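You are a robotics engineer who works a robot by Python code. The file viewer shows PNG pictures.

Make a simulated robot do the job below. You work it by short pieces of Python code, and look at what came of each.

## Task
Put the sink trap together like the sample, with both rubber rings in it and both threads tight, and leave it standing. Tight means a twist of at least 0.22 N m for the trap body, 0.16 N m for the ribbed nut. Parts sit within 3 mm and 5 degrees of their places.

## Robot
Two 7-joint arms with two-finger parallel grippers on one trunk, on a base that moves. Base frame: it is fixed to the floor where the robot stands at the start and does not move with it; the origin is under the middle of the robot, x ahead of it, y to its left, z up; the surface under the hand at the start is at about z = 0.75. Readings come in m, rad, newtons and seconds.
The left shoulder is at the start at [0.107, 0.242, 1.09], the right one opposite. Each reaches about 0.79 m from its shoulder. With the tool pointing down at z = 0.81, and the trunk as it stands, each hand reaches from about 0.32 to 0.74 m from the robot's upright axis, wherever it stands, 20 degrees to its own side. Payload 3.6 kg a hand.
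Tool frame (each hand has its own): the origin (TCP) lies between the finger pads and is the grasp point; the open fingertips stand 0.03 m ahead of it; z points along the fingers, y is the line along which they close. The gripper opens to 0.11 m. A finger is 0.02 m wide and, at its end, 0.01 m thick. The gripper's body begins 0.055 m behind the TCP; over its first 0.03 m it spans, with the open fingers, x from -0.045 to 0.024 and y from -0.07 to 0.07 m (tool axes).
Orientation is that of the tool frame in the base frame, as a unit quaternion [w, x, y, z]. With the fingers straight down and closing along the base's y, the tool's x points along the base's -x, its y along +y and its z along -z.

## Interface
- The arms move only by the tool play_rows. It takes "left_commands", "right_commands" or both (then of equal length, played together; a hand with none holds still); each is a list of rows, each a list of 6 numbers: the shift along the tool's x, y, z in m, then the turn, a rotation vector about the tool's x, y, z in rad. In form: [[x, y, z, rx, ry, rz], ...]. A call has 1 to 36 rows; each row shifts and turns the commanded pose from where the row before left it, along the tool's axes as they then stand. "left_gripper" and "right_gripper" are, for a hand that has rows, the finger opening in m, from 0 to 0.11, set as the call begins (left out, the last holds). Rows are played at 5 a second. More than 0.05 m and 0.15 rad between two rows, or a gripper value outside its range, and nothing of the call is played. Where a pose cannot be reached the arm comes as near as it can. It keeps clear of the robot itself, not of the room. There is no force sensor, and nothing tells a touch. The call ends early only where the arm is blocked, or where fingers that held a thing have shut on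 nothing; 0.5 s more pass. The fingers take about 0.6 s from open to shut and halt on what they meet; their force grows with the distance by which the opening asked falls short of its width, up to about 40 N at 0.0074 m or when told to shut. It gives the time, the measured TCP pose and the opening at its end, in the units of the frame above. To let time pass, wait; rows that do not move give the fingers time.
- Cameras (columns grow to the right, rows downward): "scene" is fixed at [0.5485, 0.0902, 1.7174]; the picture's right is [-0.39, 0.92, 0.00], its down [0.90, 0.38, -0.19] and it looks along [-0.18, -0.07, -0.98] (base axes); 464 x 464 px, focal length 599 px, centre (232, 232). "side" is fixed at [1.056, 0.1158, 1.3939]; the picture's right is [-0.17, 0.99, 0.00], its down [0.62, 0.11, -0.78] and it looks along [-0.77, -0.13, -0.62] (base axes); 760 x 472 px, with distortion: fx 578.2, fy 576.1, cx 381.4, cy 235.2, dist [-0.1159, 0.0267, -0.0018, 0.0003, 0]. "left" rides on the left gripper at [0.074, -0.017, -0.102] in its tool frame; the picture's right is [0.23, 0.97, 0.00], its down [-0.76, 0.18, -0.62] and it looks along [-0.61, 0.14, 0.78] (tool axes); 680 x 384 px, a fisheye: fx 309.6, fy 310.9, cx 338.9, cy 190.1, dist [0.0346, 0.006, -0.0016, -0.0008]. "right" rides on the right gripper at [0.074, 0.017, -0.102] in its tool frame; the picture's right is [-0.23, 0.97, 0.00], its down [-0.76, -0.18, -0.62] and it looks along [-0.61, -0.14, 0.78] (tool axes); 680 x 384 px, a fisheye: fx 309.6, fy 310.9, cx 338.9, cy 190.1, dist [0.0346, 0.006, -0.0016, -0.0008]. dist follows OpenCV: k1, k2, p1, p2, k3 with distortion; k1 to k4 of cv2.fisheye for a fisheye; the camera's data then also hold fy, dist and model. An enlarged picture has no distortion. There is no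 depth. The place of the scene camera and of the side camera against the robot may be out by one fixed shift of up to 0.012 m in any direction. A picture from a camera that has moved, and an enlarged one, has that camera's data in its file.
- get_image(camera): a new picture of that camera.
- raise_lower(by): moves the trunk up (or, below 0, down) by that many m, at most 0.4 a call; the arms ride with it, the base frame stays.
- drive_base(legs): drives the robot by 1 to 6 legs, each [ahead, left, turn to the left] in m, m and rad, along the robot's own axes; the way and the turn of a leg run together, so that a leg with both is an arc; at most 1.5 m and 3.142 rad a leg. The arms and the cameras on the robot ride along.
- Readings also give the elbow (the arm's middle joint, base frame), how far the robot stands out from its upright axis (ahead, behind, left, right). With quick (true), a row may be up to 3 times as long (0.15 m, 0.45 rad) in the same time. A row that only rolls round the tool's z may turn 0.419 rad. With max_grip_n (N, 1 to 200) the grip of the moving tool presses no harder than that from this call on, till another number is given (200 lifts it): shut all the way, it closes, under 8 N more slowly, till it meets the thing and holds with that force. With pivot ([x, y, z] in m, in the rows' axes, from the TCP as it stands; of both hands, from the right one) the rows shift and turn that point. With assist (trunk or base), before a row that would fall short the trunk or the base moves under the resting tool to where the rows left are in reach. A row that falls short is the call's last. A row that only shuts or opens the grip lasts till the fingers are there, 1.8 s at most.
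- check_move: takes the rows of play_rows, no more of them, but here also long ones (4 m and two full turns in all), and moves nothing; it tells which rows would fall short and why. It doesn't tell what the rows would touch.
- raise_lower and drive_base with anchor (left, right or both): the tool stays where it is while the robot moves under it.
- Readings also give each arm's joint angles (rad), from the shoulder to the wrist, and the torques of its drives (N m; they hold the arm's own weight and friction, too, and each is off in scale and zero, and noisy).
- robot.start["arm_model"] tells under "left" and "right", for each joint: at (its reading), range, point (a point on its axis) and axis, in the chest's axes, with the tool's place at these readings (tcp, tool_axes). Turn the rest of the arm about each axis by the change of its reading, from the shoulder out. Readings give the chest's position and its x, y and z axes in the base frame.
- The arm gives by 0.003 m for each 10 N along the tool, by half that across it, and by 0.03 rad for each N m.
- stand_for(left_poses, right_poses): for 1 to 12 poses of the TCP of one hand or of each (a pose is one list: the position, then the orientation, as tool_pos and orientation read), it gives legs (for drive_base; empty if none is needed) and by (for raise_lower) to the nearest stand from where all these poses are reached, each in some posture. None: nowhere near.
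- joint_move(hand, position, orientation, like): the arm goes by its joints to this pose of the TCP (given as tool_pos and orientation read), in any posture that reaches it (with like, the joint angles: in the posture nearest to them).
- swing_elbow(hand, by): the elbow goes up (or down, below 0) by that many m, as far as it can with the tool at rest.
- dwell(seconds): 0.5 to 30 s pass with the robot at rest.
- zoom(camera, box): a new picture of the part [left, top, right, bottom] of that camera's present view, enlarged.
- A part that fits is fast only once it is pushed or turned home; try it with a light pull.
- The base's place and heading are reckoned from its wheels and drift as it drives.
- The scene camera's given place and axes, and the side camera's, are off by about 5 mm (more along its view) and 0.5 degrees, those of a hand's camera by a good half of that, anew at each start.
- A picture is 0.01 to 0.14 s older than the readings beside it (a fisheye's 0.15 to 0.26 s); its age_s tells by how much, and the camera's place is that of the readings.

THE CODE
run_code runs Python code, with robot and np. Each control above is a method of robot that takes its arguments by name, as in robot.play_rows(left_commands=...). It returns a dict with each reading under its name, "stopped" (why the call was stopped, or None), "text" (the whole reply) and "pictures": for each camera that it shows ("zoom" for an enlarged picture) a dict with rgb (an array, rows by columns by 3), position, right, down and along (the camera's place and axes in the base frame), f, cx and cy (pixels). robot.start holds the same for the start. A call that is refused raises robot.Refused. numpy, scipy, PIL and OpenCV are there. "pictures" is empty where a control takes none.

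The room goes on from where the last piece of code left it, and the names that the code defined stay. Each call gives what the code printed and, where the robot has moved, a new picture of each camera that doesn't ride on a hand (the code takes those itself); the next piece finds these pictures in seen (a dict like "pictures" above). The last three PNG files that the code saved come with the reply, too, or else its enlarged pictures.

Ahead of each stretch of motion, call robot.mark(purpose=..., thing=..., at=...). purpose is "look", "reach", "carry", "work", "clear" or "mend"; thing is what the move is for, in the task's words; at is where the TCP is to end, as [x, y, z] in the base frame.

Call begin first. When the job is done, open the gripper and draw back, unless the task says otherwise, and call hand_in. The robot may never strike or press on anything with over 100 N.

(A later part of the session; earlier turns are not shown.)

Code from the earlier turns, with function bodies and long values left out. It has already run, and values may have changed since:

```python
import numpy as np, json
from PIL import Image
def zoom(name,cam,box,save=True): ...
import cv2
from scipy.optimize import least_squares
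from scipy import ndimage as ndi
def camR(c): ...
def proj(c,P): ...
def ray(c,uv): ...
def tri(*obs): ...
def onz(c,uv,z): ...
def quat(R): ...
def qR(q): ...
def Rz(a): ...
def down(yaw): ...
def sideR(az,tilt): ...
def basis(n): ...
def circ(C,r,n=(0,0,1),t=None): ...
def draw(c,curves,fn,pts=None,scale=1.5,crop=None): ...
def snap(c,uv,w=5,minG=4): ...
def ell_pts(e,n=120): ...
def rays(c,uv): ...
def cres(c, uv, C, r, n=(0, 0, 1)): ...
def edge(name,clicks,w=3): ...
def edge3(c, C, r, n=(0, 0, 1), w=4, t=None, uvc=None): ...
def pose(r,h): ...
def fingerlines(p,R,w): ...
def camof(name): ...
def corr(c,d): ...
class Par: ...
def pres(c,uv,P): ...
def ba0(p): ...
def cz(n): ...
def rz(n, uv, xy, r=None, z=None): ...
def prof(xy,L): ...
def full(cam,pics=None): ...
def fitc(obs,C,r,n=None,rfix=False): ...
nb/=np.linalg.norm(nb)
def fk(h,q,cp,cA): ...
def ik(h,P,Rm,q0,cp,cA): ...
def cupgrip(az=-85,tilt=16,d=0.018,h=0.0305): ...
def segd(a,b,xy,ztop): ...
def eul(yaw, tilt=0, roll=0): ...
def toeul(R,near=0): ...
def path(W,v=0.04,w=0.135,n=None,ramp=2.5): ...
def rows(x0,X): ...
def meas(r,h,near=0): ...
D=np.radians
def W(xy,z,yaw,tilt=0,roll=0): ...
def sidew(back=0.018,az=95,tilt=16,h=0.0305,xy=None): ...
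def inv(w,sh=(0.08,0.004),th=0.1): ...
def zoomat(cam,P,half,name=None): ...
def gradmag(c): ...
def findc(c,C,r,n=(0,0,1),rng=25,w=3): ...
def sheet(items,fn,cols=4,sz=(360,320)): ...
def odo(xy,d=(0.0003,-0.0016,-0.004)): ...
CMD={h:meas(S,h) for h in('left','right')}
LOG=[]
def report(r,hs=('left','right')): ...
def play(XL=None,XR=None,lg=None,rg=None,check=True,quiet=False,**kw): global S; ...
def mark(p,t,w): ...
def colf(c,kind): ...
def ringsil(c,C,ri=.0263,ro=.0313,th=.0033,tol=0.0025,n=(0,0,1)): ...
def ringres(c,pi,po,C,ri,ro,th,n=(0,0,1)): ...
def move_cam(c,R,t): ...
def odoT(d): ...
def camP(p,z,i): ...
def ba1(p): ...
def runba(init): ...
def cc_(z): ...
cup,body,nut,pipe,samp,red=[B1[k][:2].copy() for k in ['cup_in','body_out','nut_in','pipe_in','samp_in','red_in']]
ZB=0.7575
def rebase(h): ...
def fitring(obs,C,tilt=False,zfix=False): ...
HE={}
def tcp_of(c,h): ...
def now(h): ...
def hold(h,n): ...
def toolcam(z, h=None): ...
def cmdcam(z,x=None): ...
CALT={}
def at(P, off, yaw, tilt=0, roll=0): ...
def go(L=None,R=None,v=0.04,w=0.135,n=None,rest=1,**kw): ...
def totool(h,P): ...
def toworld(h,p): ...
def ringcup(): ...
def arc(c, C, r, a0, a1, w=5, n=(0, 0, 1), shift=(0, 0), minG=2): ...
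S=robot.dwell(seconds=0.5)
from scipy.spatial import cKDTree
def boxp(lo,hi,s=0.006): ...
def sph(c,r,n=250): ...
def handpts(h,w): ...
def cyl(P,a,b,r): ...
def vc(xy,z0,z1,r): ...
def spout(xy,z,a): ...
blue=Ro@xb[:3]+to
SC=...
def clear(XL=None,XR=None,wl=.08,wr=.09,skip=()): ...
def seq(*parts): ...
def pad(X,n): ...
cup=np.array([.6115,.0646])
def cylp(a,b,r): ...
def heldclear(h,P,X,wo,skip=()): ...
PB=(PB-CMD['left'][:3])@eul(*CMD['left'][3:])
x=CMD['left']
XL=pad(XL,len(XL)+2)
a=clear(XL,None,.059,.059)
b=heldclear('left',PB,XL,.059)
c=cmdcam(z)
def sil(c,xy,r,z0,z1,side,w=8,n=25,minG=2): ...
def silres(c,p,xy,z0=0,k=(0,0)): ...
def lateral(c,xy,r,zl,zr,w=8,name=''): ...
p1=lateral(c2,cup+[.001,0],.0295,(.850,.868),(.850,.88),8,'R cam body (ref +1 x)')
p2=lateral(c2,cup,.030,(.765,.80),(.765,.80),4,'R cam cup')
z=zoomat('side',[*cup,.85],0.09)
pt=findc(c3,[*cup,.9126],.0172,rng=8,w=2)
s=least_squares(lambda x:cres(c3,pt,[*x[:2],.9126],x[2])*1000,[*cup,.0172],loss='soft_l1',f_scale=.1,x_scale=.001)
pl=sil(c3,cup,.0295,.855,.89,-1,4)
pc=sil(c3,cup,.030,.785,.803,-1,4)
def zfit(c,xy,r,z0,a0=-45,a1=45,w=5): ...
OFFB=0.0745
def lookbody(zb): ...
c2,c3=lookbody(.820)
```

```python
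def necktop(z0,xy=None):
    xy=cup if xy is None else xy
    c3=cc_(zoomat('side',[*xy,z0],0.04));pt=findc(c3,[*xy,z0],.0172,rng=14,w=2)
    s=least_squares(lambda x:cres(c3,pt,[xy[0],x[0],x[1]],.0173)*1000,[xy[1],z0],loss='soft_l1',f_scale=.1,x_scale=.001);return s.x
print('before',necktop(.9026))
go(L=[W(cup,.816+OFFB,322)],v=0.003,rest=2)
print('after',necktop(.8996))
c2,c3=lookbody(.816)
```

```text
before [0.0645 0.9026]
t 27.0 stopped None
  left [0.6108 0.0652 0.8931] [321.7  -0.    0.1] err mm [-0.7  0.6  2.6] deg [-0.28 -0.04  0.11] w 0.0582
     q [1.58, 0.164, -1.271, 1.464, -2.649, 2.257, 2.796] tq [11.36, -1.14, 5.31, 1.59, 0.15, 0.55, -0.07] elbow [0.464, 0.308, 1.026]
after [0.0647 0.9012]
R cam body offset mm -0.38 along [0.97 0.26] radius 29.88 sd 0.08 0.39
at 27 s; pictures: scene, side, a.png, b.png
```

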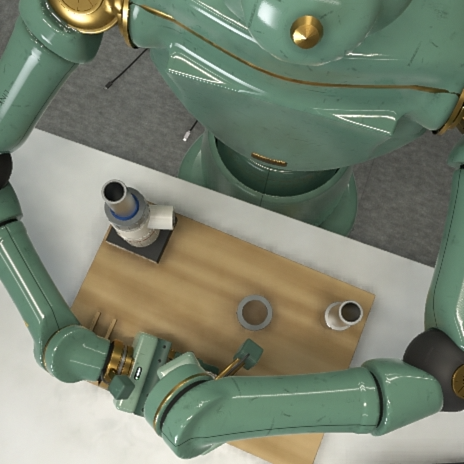

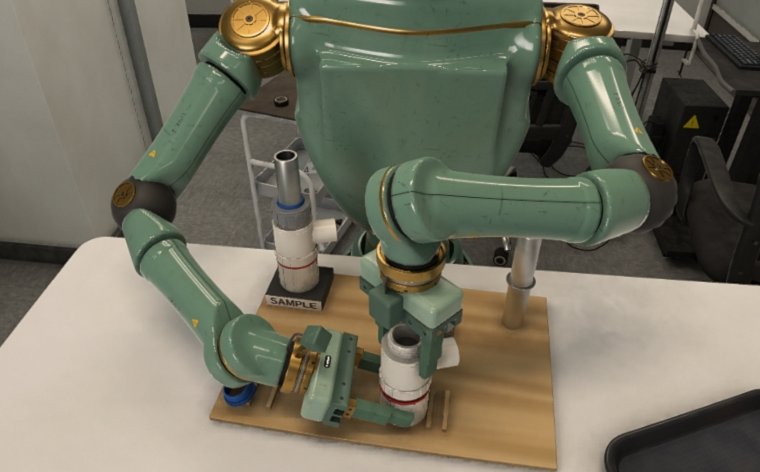

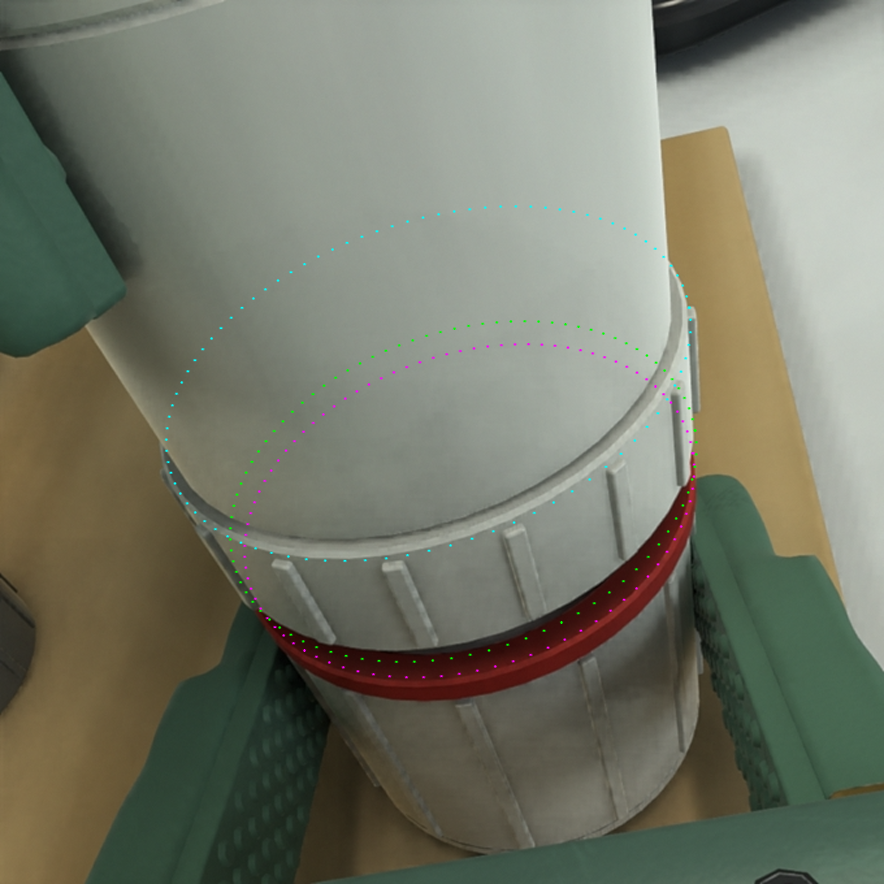

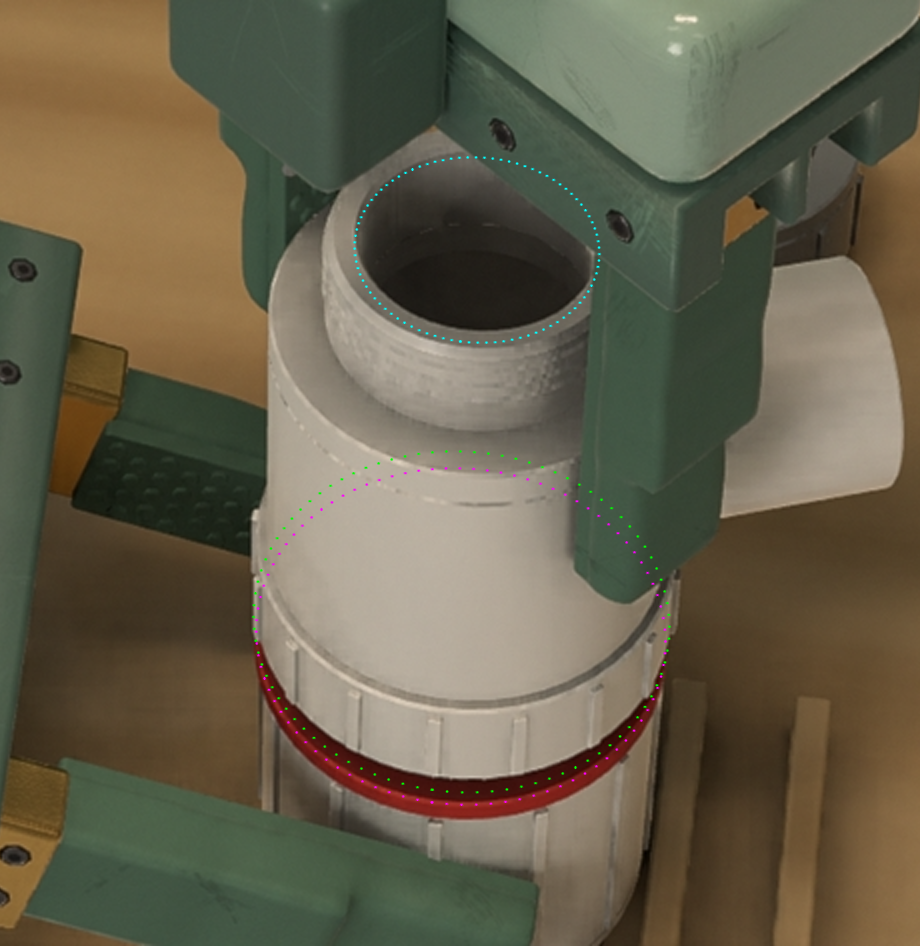

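```python
def turnrows(h,deg,dz0=0,dz1=0,step=0.36):
    # roll by deg (negative = clockwise from above); the slow first and last rows carry the change of height
    a=abs(D(deg));s=np.sign(deg);x=CMD[h].copy();X=[]
    if a<=0.29: st=[a/2,a/2]
    else:
        m=int(np.ceil((a-0.28)/step));st=[0.14]+[(a-0.28)/m]*m+[0.14]
    for i,t in enumerate(st):
        x=x.copy();x[3]+=s*t
        if i==0: x[2]+=dz0
        if i==len(st)-1: x[2]+=dz1
        X.append(x)
    return np.array(X)
mark('work','trap body',W(cup,.8124+OFFB,0))
play(XL=turnrows('left',-170,-.0007,-.0003),max_grip_n=15)
report(S,('right',));print([l for l in S['text'].split('\n') if 'allow' in l])
print('neck',necktop(.899))
c2,c3=lookbody(.816)
```

```text
t 29.4 stopped None
  left [0.6107 0.0661 0.8924] [152.2   0.2  -0.1] err mm [-0.8  1.5  2.9] deg [ 0.23  0.25 -0.06] w 0.0588
     q [1.88, 0.194, -1.684, 1.466, -2.051, 1.778, 0.129] tq [10.88, -0.05, 5.05, -0.53, 0.29, 1.01, -0.12] elbow [0.471, 0.3175, 1.1087]
t 29.4 stopped None
  right [0.6123 0.0465 0.7937] [-84.2  71.6  -1.1] err mm [-0.6  0.8  0.5] deg [ 0.76 -0.39 -1.06] w 0.0587
     q [1.096, 0.56, -1.241, 1.456, -1.117, 0.833, -1.655] tq [14.64, 1.82, 8.37, 3.12, 0.58, -0.12, 0.28] elbow [0.4406, -0.3441, 0.9165]
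["left joints allow a turn about the tool's z of: [3.142, -3.316]"]
neck [0.065  0.9009]
code37:11: RuntimeWarning: Mean of empty slice.
  (a,ma),(b,mb)=silres(c,pl,xy),silres(c,pr,xy);m=(ma.mean(0)+mb.mean(0))/2
numpy/_core/_methods.py:136: RuntimeWarning: invalid value encountered in divide
  ret = um.true_divide(
numpy/_core/fromnumeric.py:3860: RuntimeWarning: Mean of empty slice.
  return _methods._mean(a, axis=axis, dtype=dtype,
numpy/_core/_methods.py:144: RuntimeWarning: invalid value encountered in scalar divide
  ret = ret.dtype.type(ret / rcount)
numpy/_core/_methods.py:222: RuntimeWarning: Degrees of freedom <= 0 for slice
  ret = _var(a, axis=axis, dtype=dtype, out=out, ddof=ddof,
numpy/_core/_methods.py:180: RuntimeWarning: invalid value encountered in divide
  arrmean = um.true_divide(arrmean, div, out=arrmean,
numpy/_core/_methods.py:214: RuntimeWarning: invalid value encountered in scalar divide
  ret = ret.dtype.type(ret / rcount)
R cam body offset mm nan along [nan nan] radius nan sd 0.31 nan
at 29 s; pictures: scene, side, a.png, b.png
```

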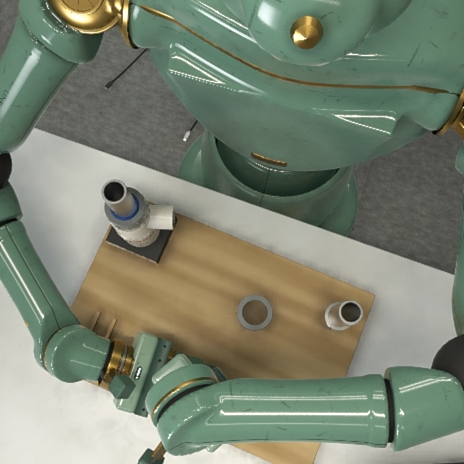

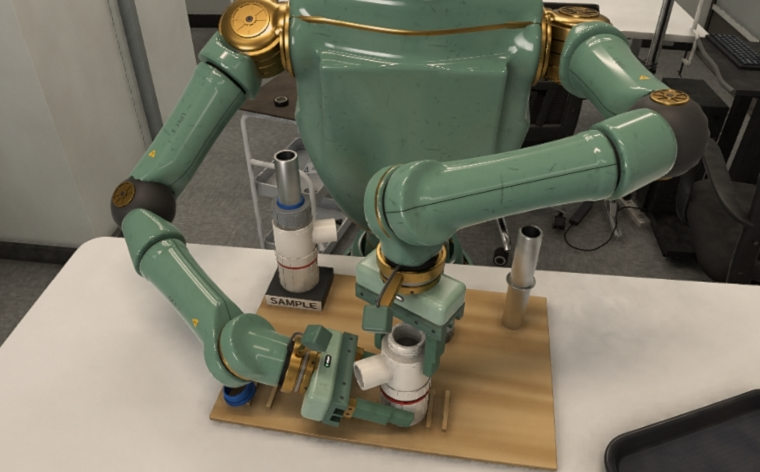

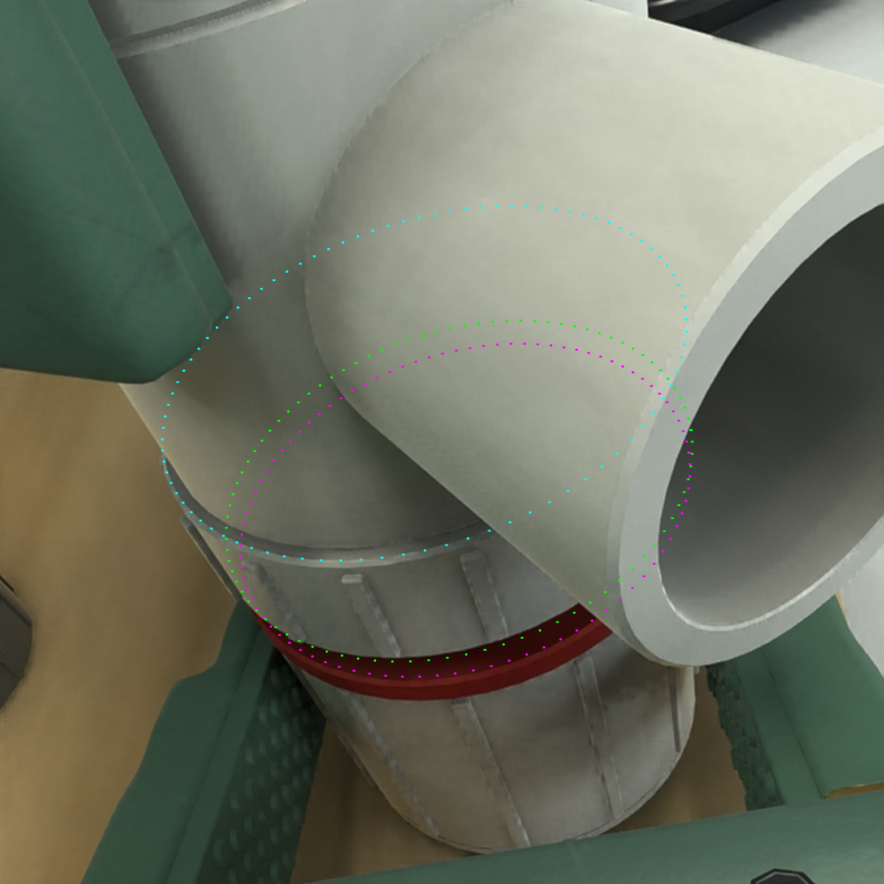

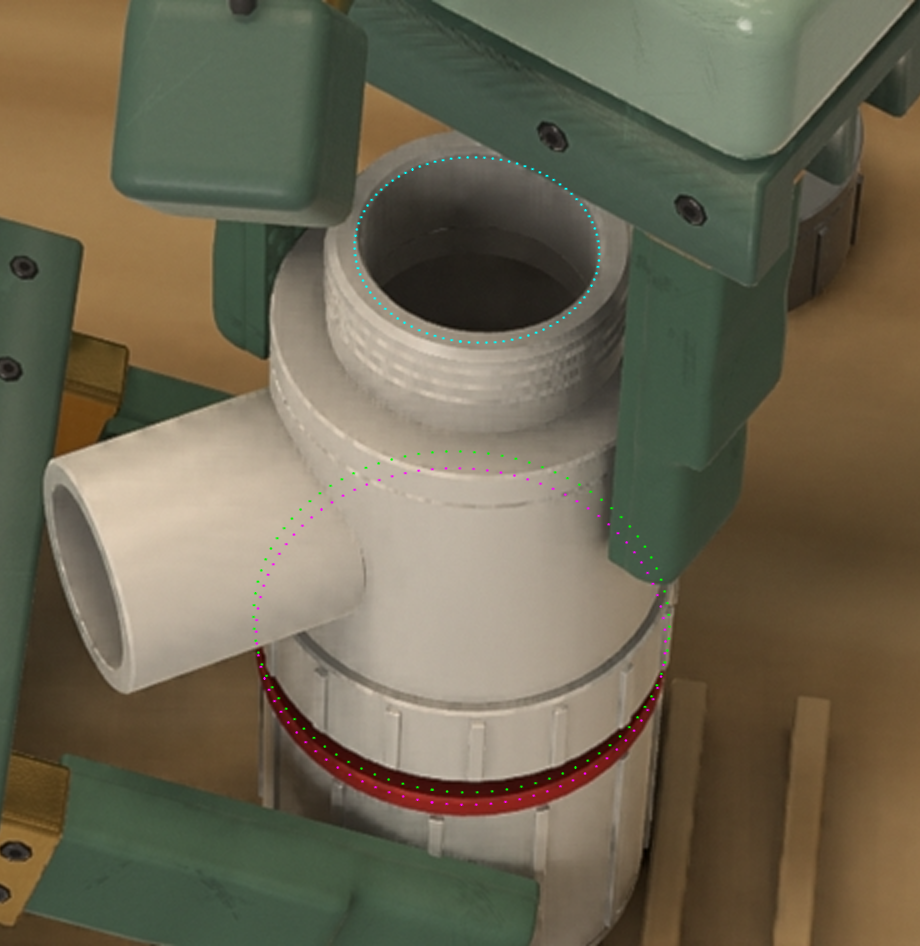

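```python
import warnings;warnings.filterwarnings('ignore')
def gap(zb,fn='a.png'):
    z=zoomat('right',[*(cup+[.005,-.028]),.815],0.025);c2=cmdcam(z)
    v=colf(c2,'red');u,vv,nn=basis((0,0,1));d=c2['position'][:2]-cup;b=np.arctan2(d[1],d[0]);zs=np.arange(.805,.823,.00005);out=[]
    for a in b+D(np.arange(-30,31,5)):
        uv=proj(c2,np.c_[np.full(len(zs),cup[0]+.0313*np.cos(a)),np.full(len(zs),cup[1]+.0313*np.sin(a)),zs])
        m=ndi.map_coordinates(v,[uv[:,1]-.5,uv[:,0]-.5],order=1)>0.2
        if m.any(): out.append((zs[m].min(),zs[m].max()))
    out=np.array(out);print('red band from %.4f to %.4f: %.2f mm'%(*np.median(out,0),np.median(out[:,1]-out[:,0])*1000))
    Image.fromarray(z['rgb']).save(fn);return c2
gap(.816)
play(XL=pad(turnrows('left',-176,-.0003,0),12))
report(S,('right',));print([l for l in S['text'].split('\n') if 'allow' in l])
print('neck',necktop(.898));gap(.815)
z=zoomat('left',[*cup,.87],0.06);Image.fromarray(z['rgb']).save('b.png')
```

```text
red band from 0.8079 to 0.8166: 8.75 mm
t 31.8 stopped None
  left [0.6121 0.0649 0.8916] [-23.9  -0.    0.1] err mm [0.6 0.3 2.4] deg [ 0.1  -0.02  0.11] w 0.0588
     q [2.032, 0.161, -1.897, 1.464, -1.775, 1.557, -2.878] tq [11.8, 2.23, 5.28, -2.14, -0.09, 0.57, -0.06] elbow [0.468, 0.3063, 1.1503]
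t 31.8 stopped None
  right [0.6127 0.0466 0.7936] [-85.2  71.7   0.1] err mm [-0.2  0.9  0.4] deg [-0.18 -0.25  0.12] w 0.0587
     q [1.098, 0.559, -1.241, 1.454, -1.114, 0.836, -1.653] tq [14.26, 1.24, 8.85, 3.54, 0.52, 0.07, 0.11] elbow [0.4406, -0.3441, 0.9165]
["left joints allow a turn about the tool's z of: [0.0, -6.283]"]
neck [0.0649 0.8978]
red band from 0.8078 to 0.8152: 7.25 mm
at 32 s; pictures: scene, side, a.png, b.png
```

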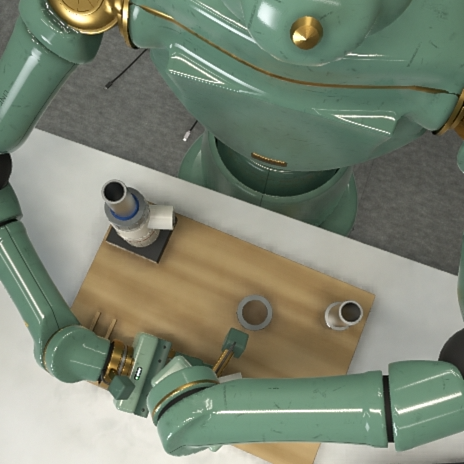

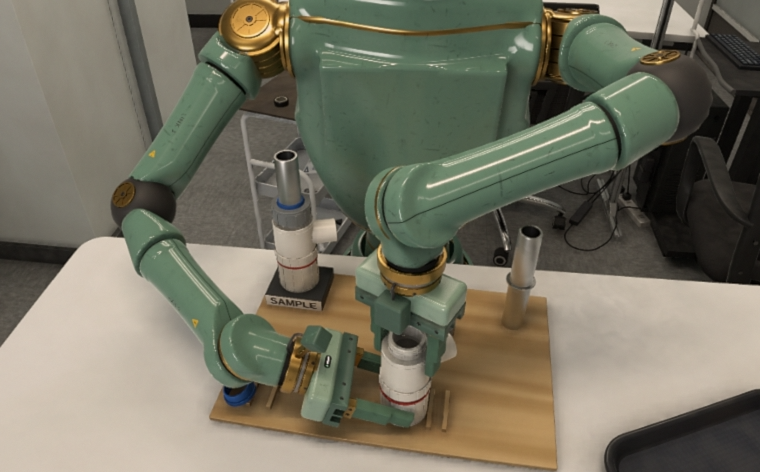

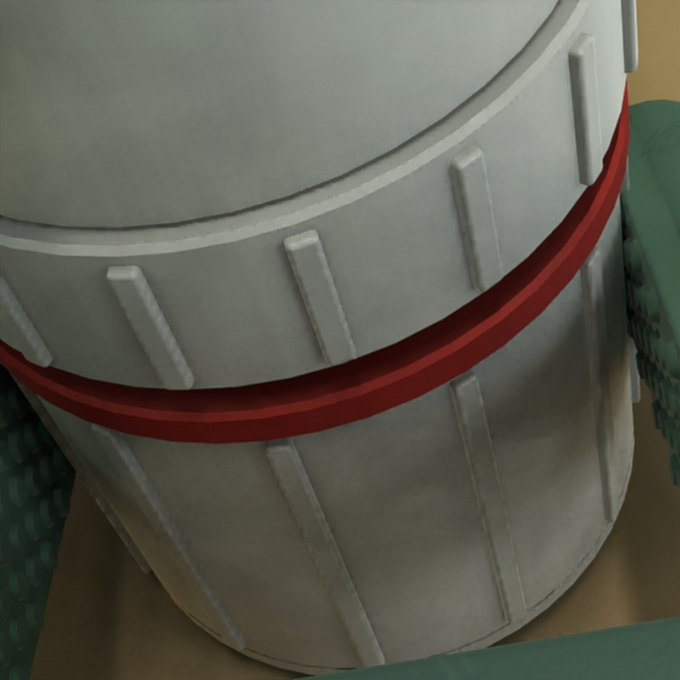

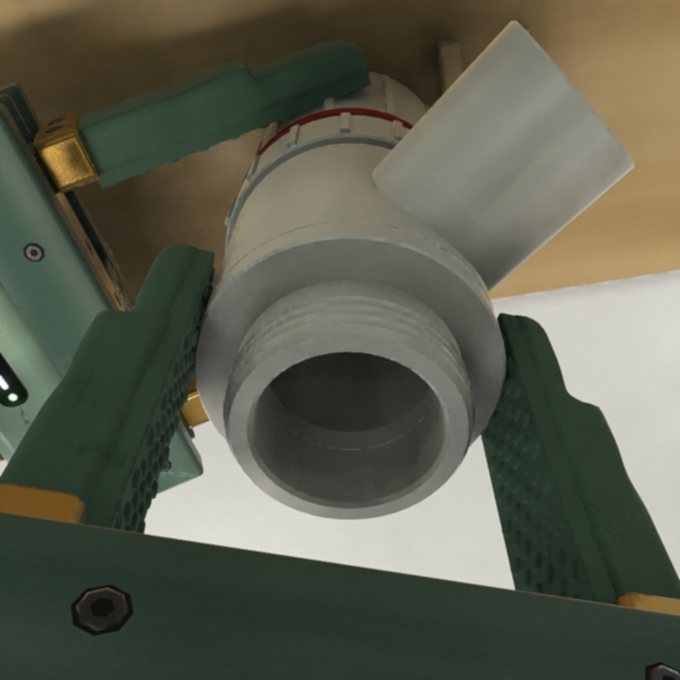

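```python
ecc=np.array([.0009,0,0])
CALT['left'][:3]-=HE['left'][1].T@ecc;CMD['left'][:3]+=eul(*CMD['left'][3:])@ecc
play(XL=hold('left',1),lg=0.072,check=False,quiet=True);assert S['left_gripper_width']>0.069
x=CMD['left'].copy()
X1=np.array([W((x[:2]+cup)/2,.896,-23),W(cup,.9028,-17)])
sv=CMD['left'];CMD['left']=X1[-1];X2=turnrows('left',339,step=0.41);CMD['left']=sv
XL=seq(X1,X2,X2[-1:]);clear(XL,None,.072,.059)
play(XL=XL)
def neckL(z0,fn='b.png'):
    z=zoomat('left',[*cup,z0-.01],0.045);c=cmdcam(z);p=arc(c,[*cup,z0],.0172,-70,70,10);p2=arc(c,[*cup,z0],.0208,120,240,10)
    s=least_squares(lambda x:np.r_[cres(c,p,x,.0172),cres(c,p2,x,.0208)]*1000,[*cup,z0],loss='soft_l1',f_scale=.1,x_scale=.001)
    draw(c,[circ(s.x,.0172),circ(s.x,.0208)],fn,scale=1,pts=np.vstack([p,p2]));print('neck by left cam',s.x,'in tool',totool('left',s.x));return s.x
neckL(.8978);print(necktop(.898));gap(.815);
```

```text
19 rows {'hands': (25, 10), 'l:cup': (43, 0)}
t 36.4 stopped None
  left [0.6116 0.0644 0.9043] [322.4  -0.2  -0.2] err mm [ 0.1 -0.2  1.5] deg [ 0.44 -0.18 -0.18] w 0.073
     q [1.658, 0.178, -1.346, 1.466, -2.512, 2.175, 2.878] tq [12.37, -0.67, 6.52, 1.01, 0.12, -0.01, -0.14] elbow [0.4675, 0.3135, 1.0477]
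neck by left cam [0.6121 0.0646 0.8964] in tool [-0.0005  0.0003  0.0064]
[0.0643 0.8983]
red band from 0.8079 to 0.8152: 7.25 mm
at 36 s; pictures: scene, side, b.png, a.png
```

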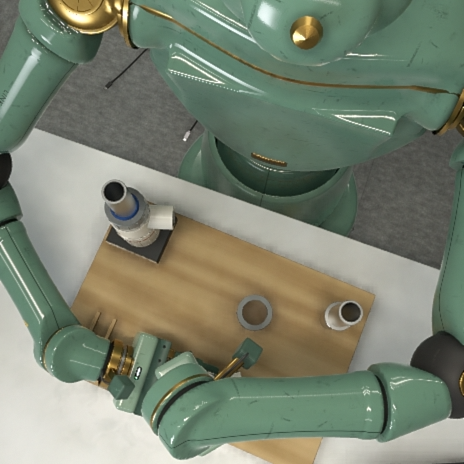

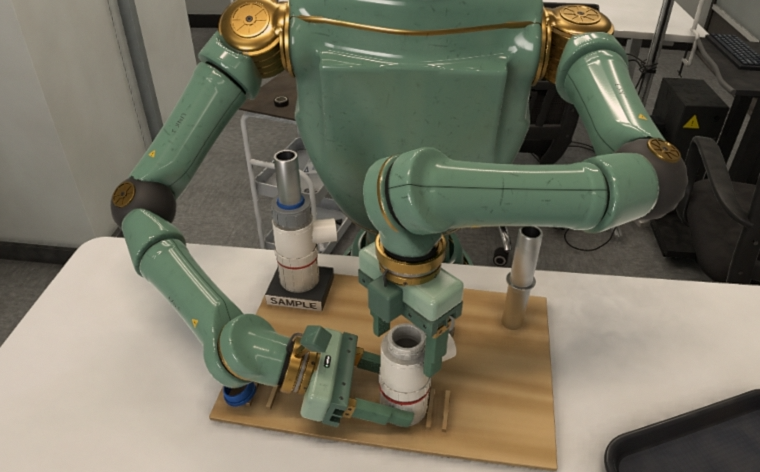

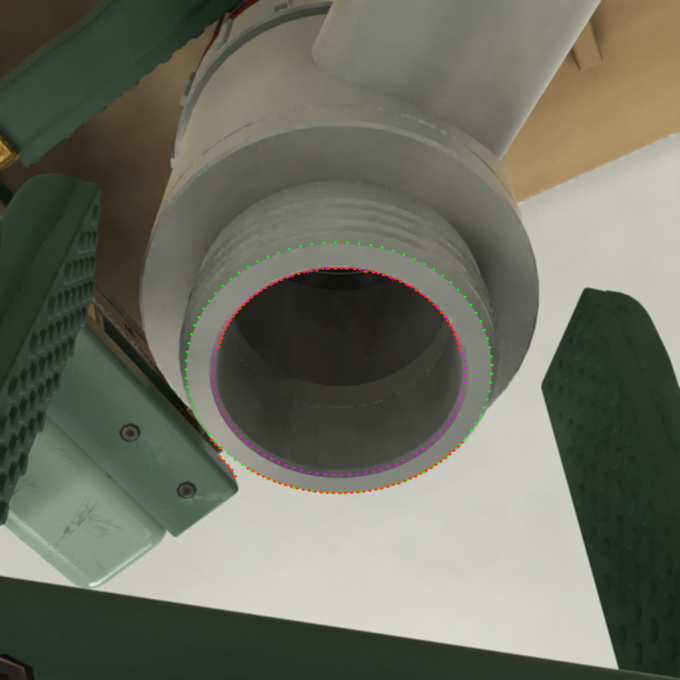

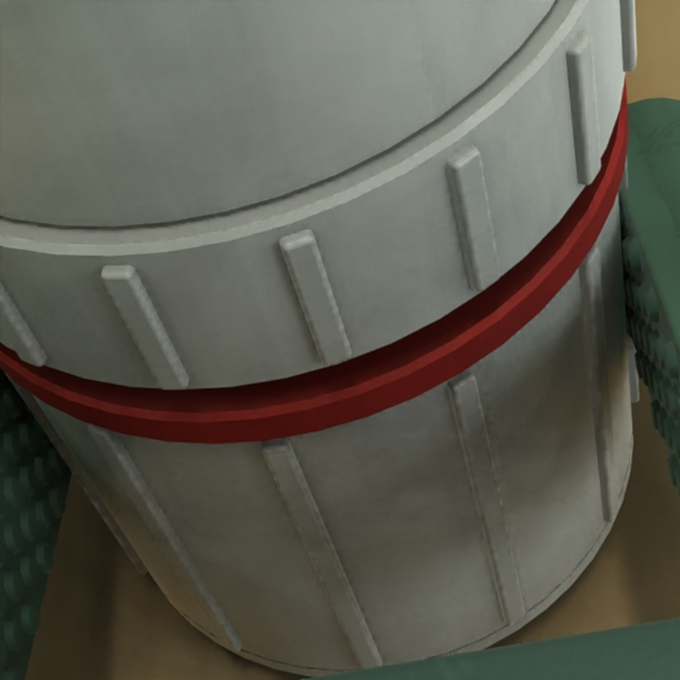

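```python
play(XL=hold('left',1),lg=0.0,check=False);assert S['left_gripper_width']<0.0605
def spoutang(zc,fn='b.png',ref=None):
    # direction of the spout seen by the left camera, from its outline
    z=zoomat('left',toworld('left',[.02,0,.04]),0.07);c=cmdcam(z);gx,gy=gradmag(c);best=[]
    for a in np.degrees(CMD['left'][3])-180+np.arange(-60,60,.5):
        u=np.array([np.cos(D(a)),np.sin(D(a)),0]);C=np.r_[cup,zc];d=c['position']-C;d-=u*(d@u);L=np.linalg.norm(d);e1=d/L;e2=np.cross(u,e1);s=0
        for sg in(-1,1):
            th=np.arccos(.016/L);P=C+.016*(np.cos(th)*e1+sg*np.sin(th)*e2)+np.outer(np.linspace(.034,.059,25),u);uv=proj(c,P)
            t=uv[-1]-uv[0];t/=np.linalg.norm(t);q=np.clip(uv.astype(int),0,679)
            s+=np.sqrt(np.linalg.norm(gx[q[:,1],q[:,0]]*t[1]-gy[q[:,1],q[:,0]]*t[0],axis=1)).sum()
        best.append((s,a))
    a=max(best)[1];Image.fromarray(z['rgb']).save(fn);print('spout',a,'rel. to hand',a-np.degrees(CMD['left'][3])+180);return a
spoutang(.8537)
X=turnrows('left',-310,-.0014,-.0012);play(XL=pad(X,len(X)+1))
report(S,('right',));print([l for l in S['text'].split('\n') if 'allow' in l])
print('neck',necktop(.895));gap(.813);spoutang(.8511)
```

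```text
t 38.0 stopped None
  left [0.6119 0.0641 0.9047] [321.9   0.2  -0.2] err mm [ 0.4 -0.5  1.9] deg [-0.07  0.18 -0.18] w 0.0566
     q [1.663, 0.175, -1.349, 1.461, -2.506, 2.176, 2.869] tq [11.3, -0.56, 6.28, 1.45, 0.08, -0.13, -0.03] elbow [0.4704, 0.3135, 1.0509]
spout 127.99999999999994 rel. to hand -14.0
t 41.8 stopped None
  left [0.6119 0.0654 0.9026] [11.9  0.2  0.1] err mm [0.4 0.8 2.4] deg [-0.07  0.24  0.09] w 0.0566
     q [2.03, 0.168, -1.862, 1.461, -1.799, 1.606, -2.274] tq [11.83, 2.78, 5.74, -2.37, -0.22, 0.1, -0.06] elbow [0.4697, 0.309, 1.1508]
t 41.8 stopped None
  right [0.6127 0.0466 0.7938] [-85.7  71.6   0.4] err mm [-0.2  0.9  0.6] deg [-0.67 -0.36  0.38] w 0.0587
     q [1.098, 0.56, -1.243, 1.456, -1.115, 0.833, -1.646] tq [13.83, 0.99, 8.37, 4.38, 0.76, 0.29, 0.02] elbow [0.4431, -0.3476, 0.9144]
["left joints allow a turn about the tool's z of: [0.698, -5.76]"]
neck [0.0649 0.8954]
red band from 0.8080 to 0.8126: 4.70 mm
spout -181.99999999999986 rel. to hand -14.0
at 42 s; pictures: scene, side, a.png, b.png
```

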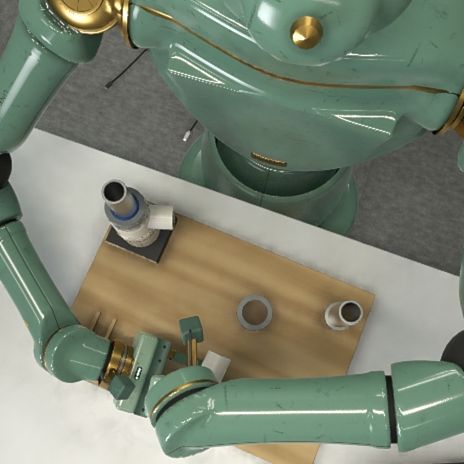

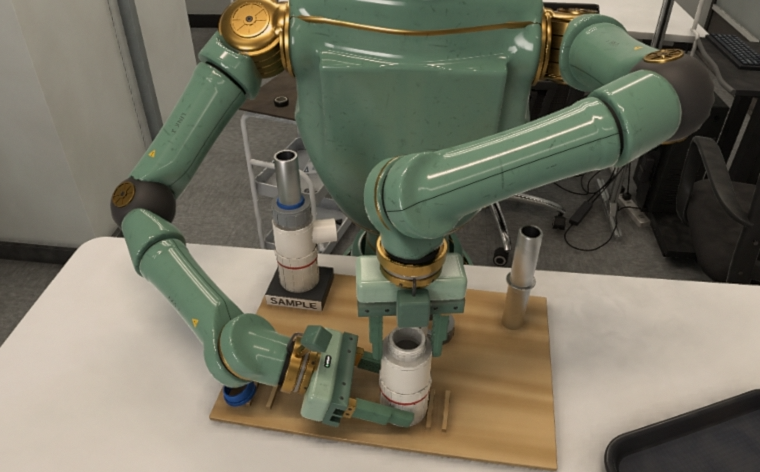

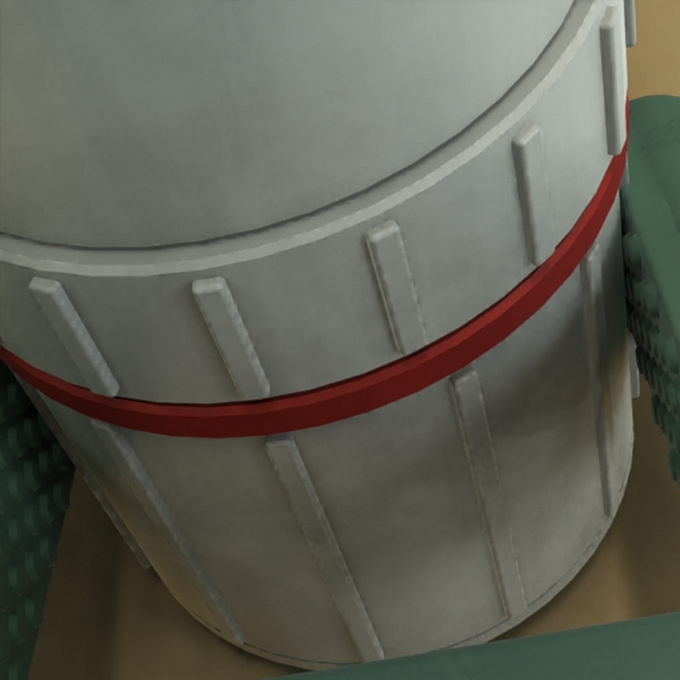

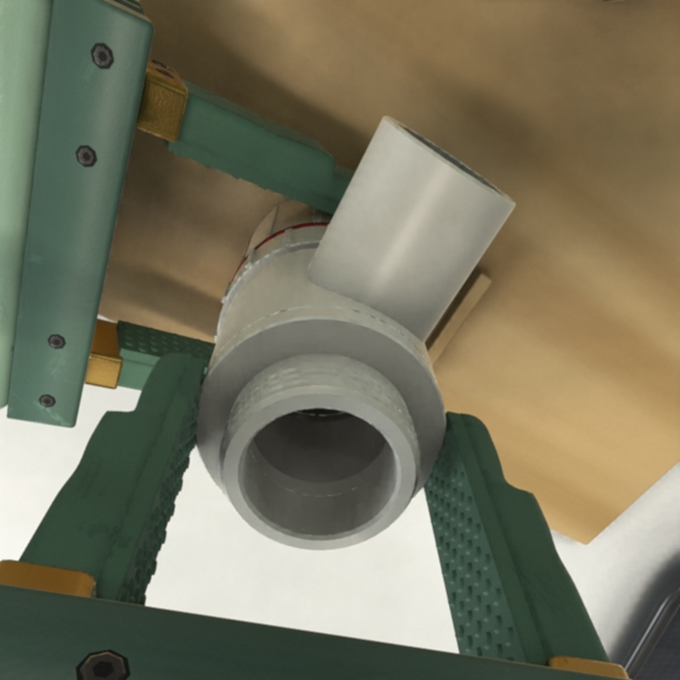

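```python
X=turnrows('left',-37,-.0002,-.0001,step=.2);play(XL=pad(X,len(X)+1))
report(S,('right',));print([l for l in S['text'].split('\n') if 'allow' in l])
gap(.813);spoutang(.8508)
print([r['left_joint torques'][6] for r in LOG])
```

```text
t 42.9 stopped None
  left [0.6118 0.0649 0.9022] [-25.   0.   0.] err mm [0.3 0.3 2.3] deg [0.04 0.   0.  ] w 0.0566
     q [2.054, 0.157, -1.897, 1.461, -1.759, 1.573, -2.913] tq [11.67, 0.62, 5.57, -1.77, -0.08, -0.18, -0.12] elbow [0.4666, 0.305, 1.1543]
t 42.9 stopped None
  right [0.6127 0.0464 0.7936] [-85.8  71.9   0.6] err mm [-0.2  0.7  0.4] deg [-0.8  -0.07  0.55] w 0.0587
     q [1.094, 0.56, -1.239, 1.454, -1.112, 0.836, -1.655] tq [13.8, 0.98, 8.95, 5.19, 0.84, 0.28, -0.02] elbow [0.4418, -0.3461, 0.9136]
["left joints allow a turn about the tool's z of: [0.0, -6.283]"]
red band from 0.8080 to 0.8123: 4.35 mm
spout -218.99999999999986 rel. to hand -14.0
[-0.07, 0.0, -0.07, -0.02, -0.06, -0.09, -0.07, -0.09, -0.06, -0.14, -0.06, -0.07, -0.12, -0.06, -0.06, -0.14, -0.03, -0.06, -0.12]
at 43 s; pictures: scene, side, a.png, b.png
```

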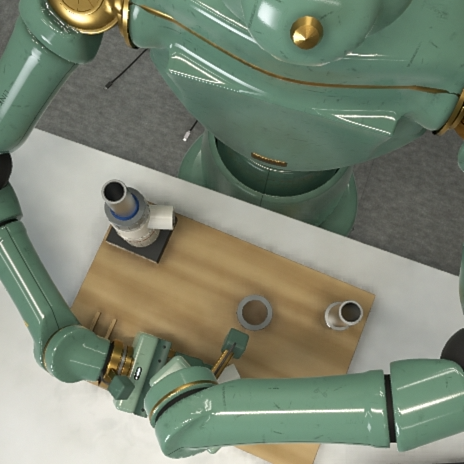

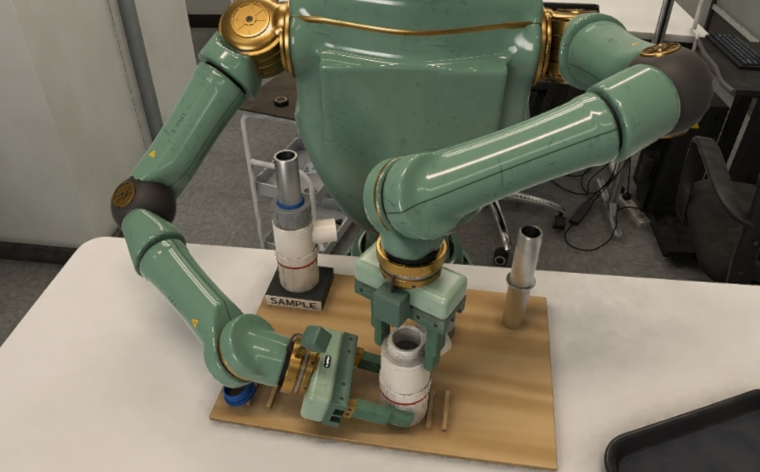

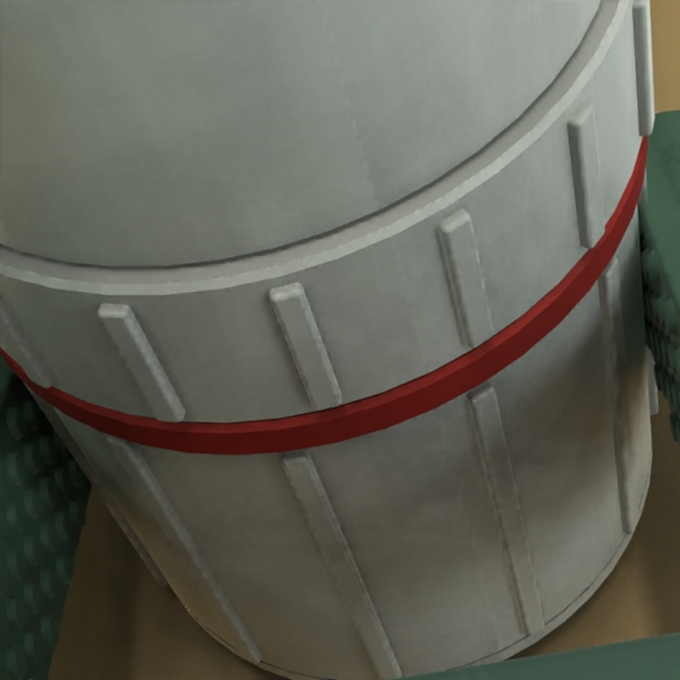

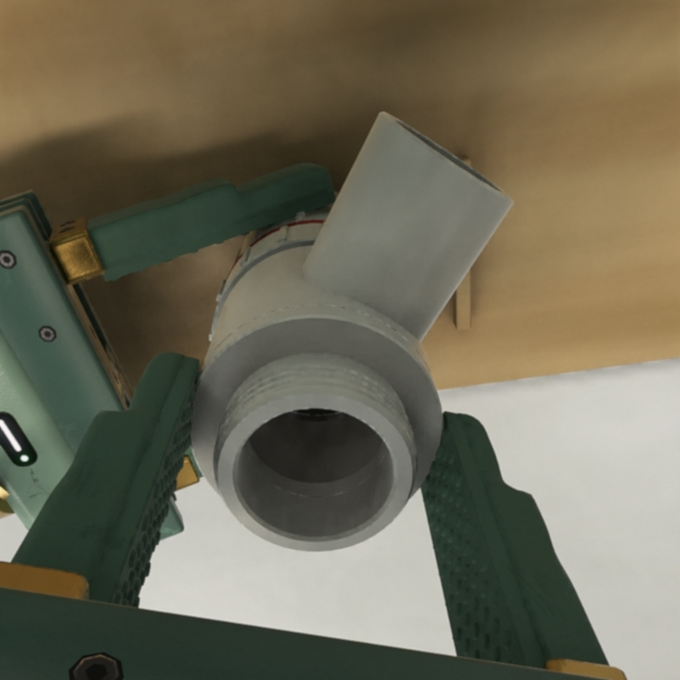

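```python
play(XL=hold('left',1),lg=0.072,check=False,quiet=True);assert S['left_gripper_width']>0.069
play(XL=turnrows('left',150,step=0.41),quiet=True)
play(XL=hold('left',1),lg=0.0,check=False);assert S['left_gripper_width']<0.0605
spoutang(.8508)
X=turnrows('left',-38,-.0002,-.0001,step=.14);play(XL=pad(X,len(X)+1))
report(S,('right',))
gap(.813);spoutang(.8505)
```

```text
t 47.1 stopped None
  left [0.6123 0.062  0.9011] [124.8  -0.1   0.1] err mm [ 0.8 -2.6  1.2] deg [-0.18 -0.05  0.1 ] w 0.0569
     q [1.946, 0.182, -1.751, 1.457, -1.953, 1.724, -0.332] tq [12.34, 0.01, 7.12, -0.98, 0.03, 0.03, -0.04] elbow [0.4689, 0.3131, 1.1273]
spout -93.99999999999983 rel. to hand -39.0
t 48.5 stopped None
  left [0.6125 0.0642 0.9006] [88.1  0.1  0.1] err mm [ 1.  -0.4  1. ] deg [1.06 0.08 0.08] w 0.0574
     q [1.976, 0.182, -1.782, 1.466, -1.906, 1.684, -0.958] tq [12.63, 0.92, 6.49, -0.54, 0.11, -0.16, -0.54] elbow [0.4703, 0.3152, 1.135]
t 48.5 stopped None
  right [0.6127 0.0462 0.7936] [-85.7  71.9  -0.4] err mm [-0.2  0.5  0.4] deg [-0.69 -0.15 -0.42] w 0.0587
     q [1.093, 0.569, -1.239, 1.475, -1.117, 0.806, -1.627] tq [14.67, 1.76, 7.48, 4.3, 0.47, 0.28, 0.04] elbow [0.4394, -0.3493, 0.9139]
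red band from 0.8080 to 0.8122: 4.15 mm
spout -78.49999999999984 rel. to hand 14.5
at 48 s; pictures: scene, side, a.png, b.png
```

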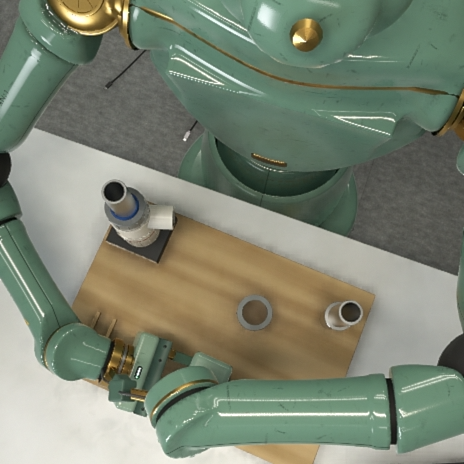

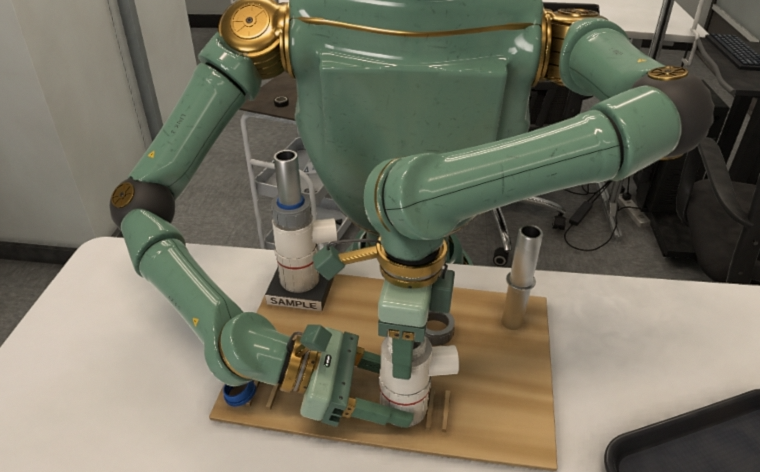

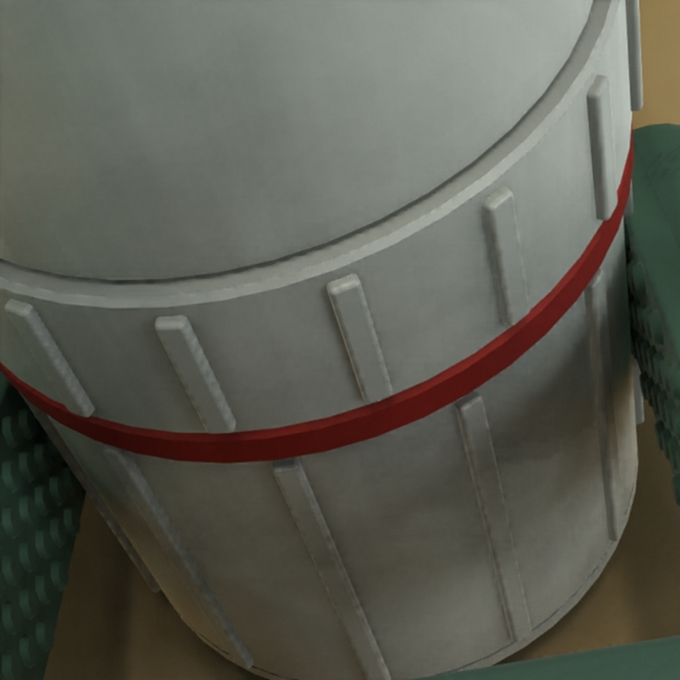

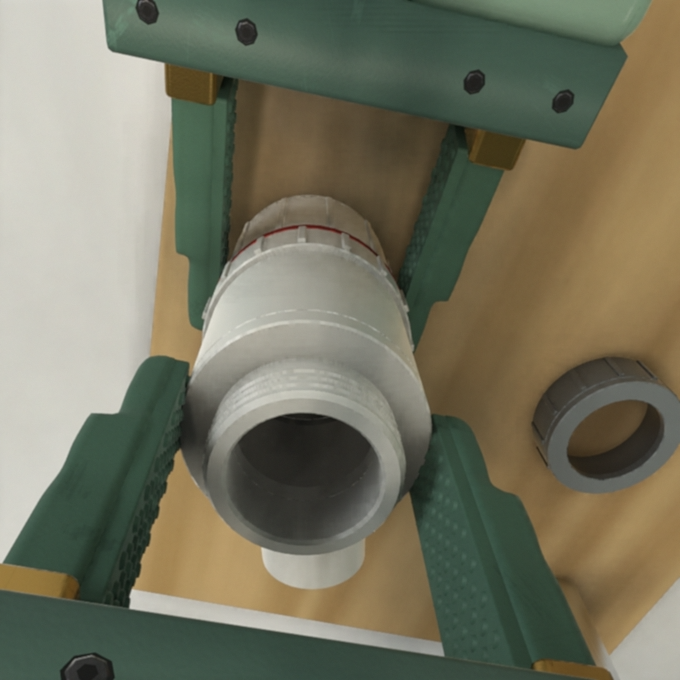

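```python
def spoutS(zc=.8505):
    z=zoomat('side',[*(cup+[0,.02]),zc],0.06);c=cc_(z);gx,gy=gradmag(c);best=[]
    for a in np.arange(80,150,.25):
        u=np.array([np.cos(D(a)),np.sin(D(a)),0]);C=np.r_[cup,zc];d=c['position']-C;d-=u*(d@u);L=np.linalg.norm(d);e1=d/L;e2=np.cross(u,e1);s=0
        for sg in(-1,1):
            th=np.arccos(.016/L);P=C+.016*(np.cos(th)*e1+sg*np.sin(th)*e2)+np.outer(np.linspace(.04,.059,25),u);uv=proj(c,P)
            t=uv[-1]-uv[0];t/=np.linalg.norm(t);q=np.clip(uv.astype(int),0,[759,472])
            s+=np.sqrt(np.linalg.norm(gx[q[:,1],q[:,0]]*t[1]-gy[q[:,1],q[:,0]]*t[0],axis=1)).sum()
        best.append((s,a))
    return max(best)[1]
print('spout',spoutS())
def ribs(z0,r,z1):
    z=zoomat('right',[*(cup+[.005,-.028]),.81],0.03);c2=cmdcam(z);d=c2['position'][:2]-cup;b=np.degrees(np.arctan2(d[1],d[0]))
    A=np.arange(-125,-30,.1);zs=np.linspace(.83,.79,200)
    P=np.array([[cup[0]+.0315*np.cos(D(A)),cup[1]+.0315*np.sin(D(A)),np.full(len(A),q)] for q in zs]).transpose(0,2,1)
    uv=proj(c2,P.reshape(-1,3)).reshape(len(zs),len(A),2).astype(np.float32)
    return cv2.remap(z['rgb'],uv[...,0],uv[...,1],cv2.INTER_LINEAR)
U0=ribs(0,0,0)
ZN=0.8948
SC['cup']=[vc(cup,ZB,.83,.0315),vc(cup,ZB,.879,.030),vc(cup,ZB,ZN,.022),spout(cup,.8505,110)]
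gp=W(pipe,.907,175)
XL=path([CMD['left'],W((.600,.095),.932,97),W((.51,.185),.935,155),gp],v=0.03)
clear(XL,None,.08,.06);print(robot.check_move(left_commands=rows(CMD['left'],XL))['text'])
print(blue,nb)
```

```text
spout 103.0
15 rows {'l:cup': (9, 0), 'l:pipe': (24, 13)}
every row is in reach
[ 0.6293 -0.1558  0.7779] [ 0.0049 -0.2367  0.9716]
at 48 s; pictures: scene, side, 280_zoom.png, 282_zoom.png
```

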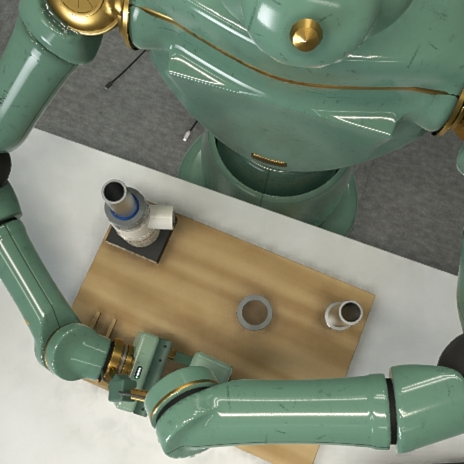

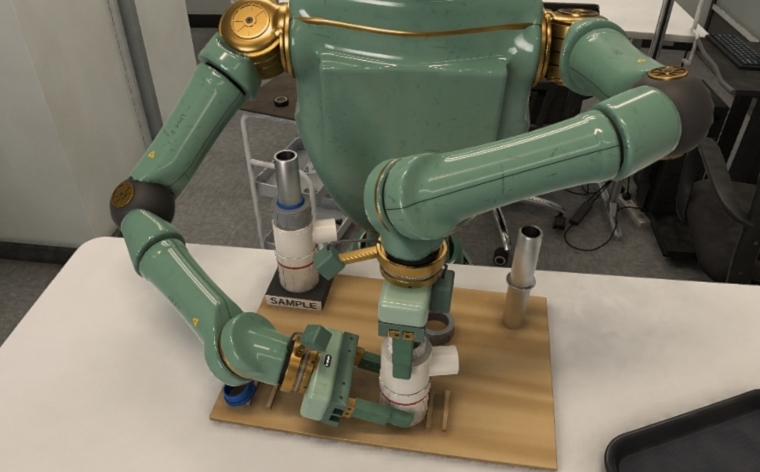

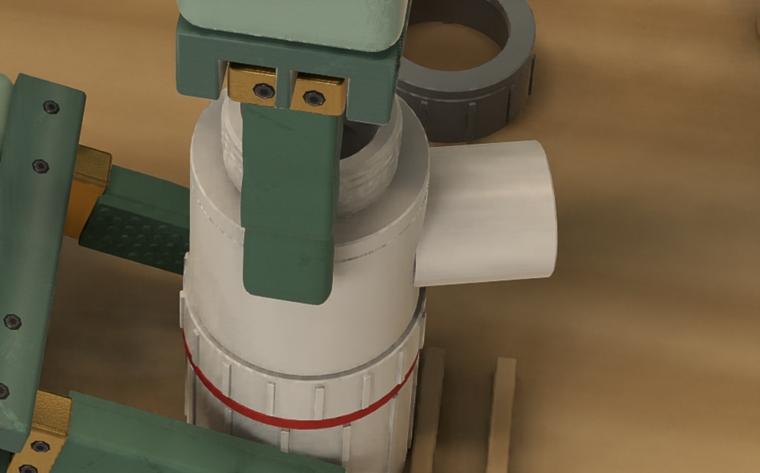

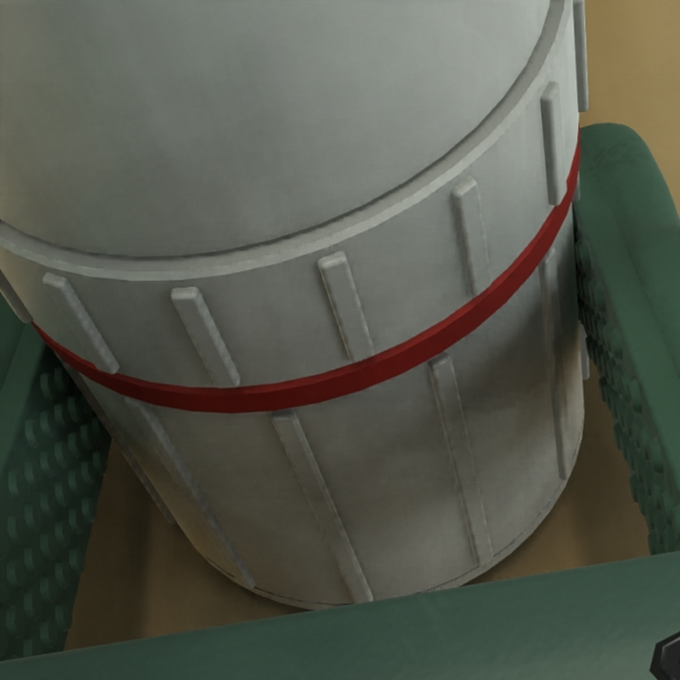

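```python
mark('clear','trap body',CMD['left'])
play(XL=hold('left',1),lg=0.08,check=False);report(S,('right',))
U1=ribs(0,0,0);Image.fromarray(np.vstack([U0,U1])).save('a.png');print(spoutS(),necktop(ZN));n=neckL(ZN)
```

```text
t 49.0 stopped None
  left [0.6123 0.0639 0.901 ] [87.2  0.1  0.1] err mm [ 0.8 -0.7  1.4] deg [0.25 0.08 0.08] w 0.0799
     q [1.977, 0.182, -1.782, 1.466, -1.902, 1.684, -0.974] tq [12.51, 0.01, 6.61, -1.81, 0.08, 0.02, -0.08] elbow [0.4703, 0.3152, 1.135]
t 49.0 stopped None
  right [0.6125 0.0462 0.7937] [-85.2  71.9   0. ] err mm [-0.4  0.5  0.5] deg [-0.23 -0.14  0.05] w 0.0587
     q [1.098, 0.564, -1.241, 1.461, -1.114, 0.834, -1.649] tq [14.85, 0.58, 8.31, 4.98, 0.67, -0.01, 0.1] elbow [0.4441, -0.3454, 0.9124]
104.5 [0.0653 0.8988]
neck by left cam [0.6113 0.0653 0.894 ] in tool [-0.0007  0.0003  0.0056]
at 49 s; pictures: scene, side, a.png, b.png
```

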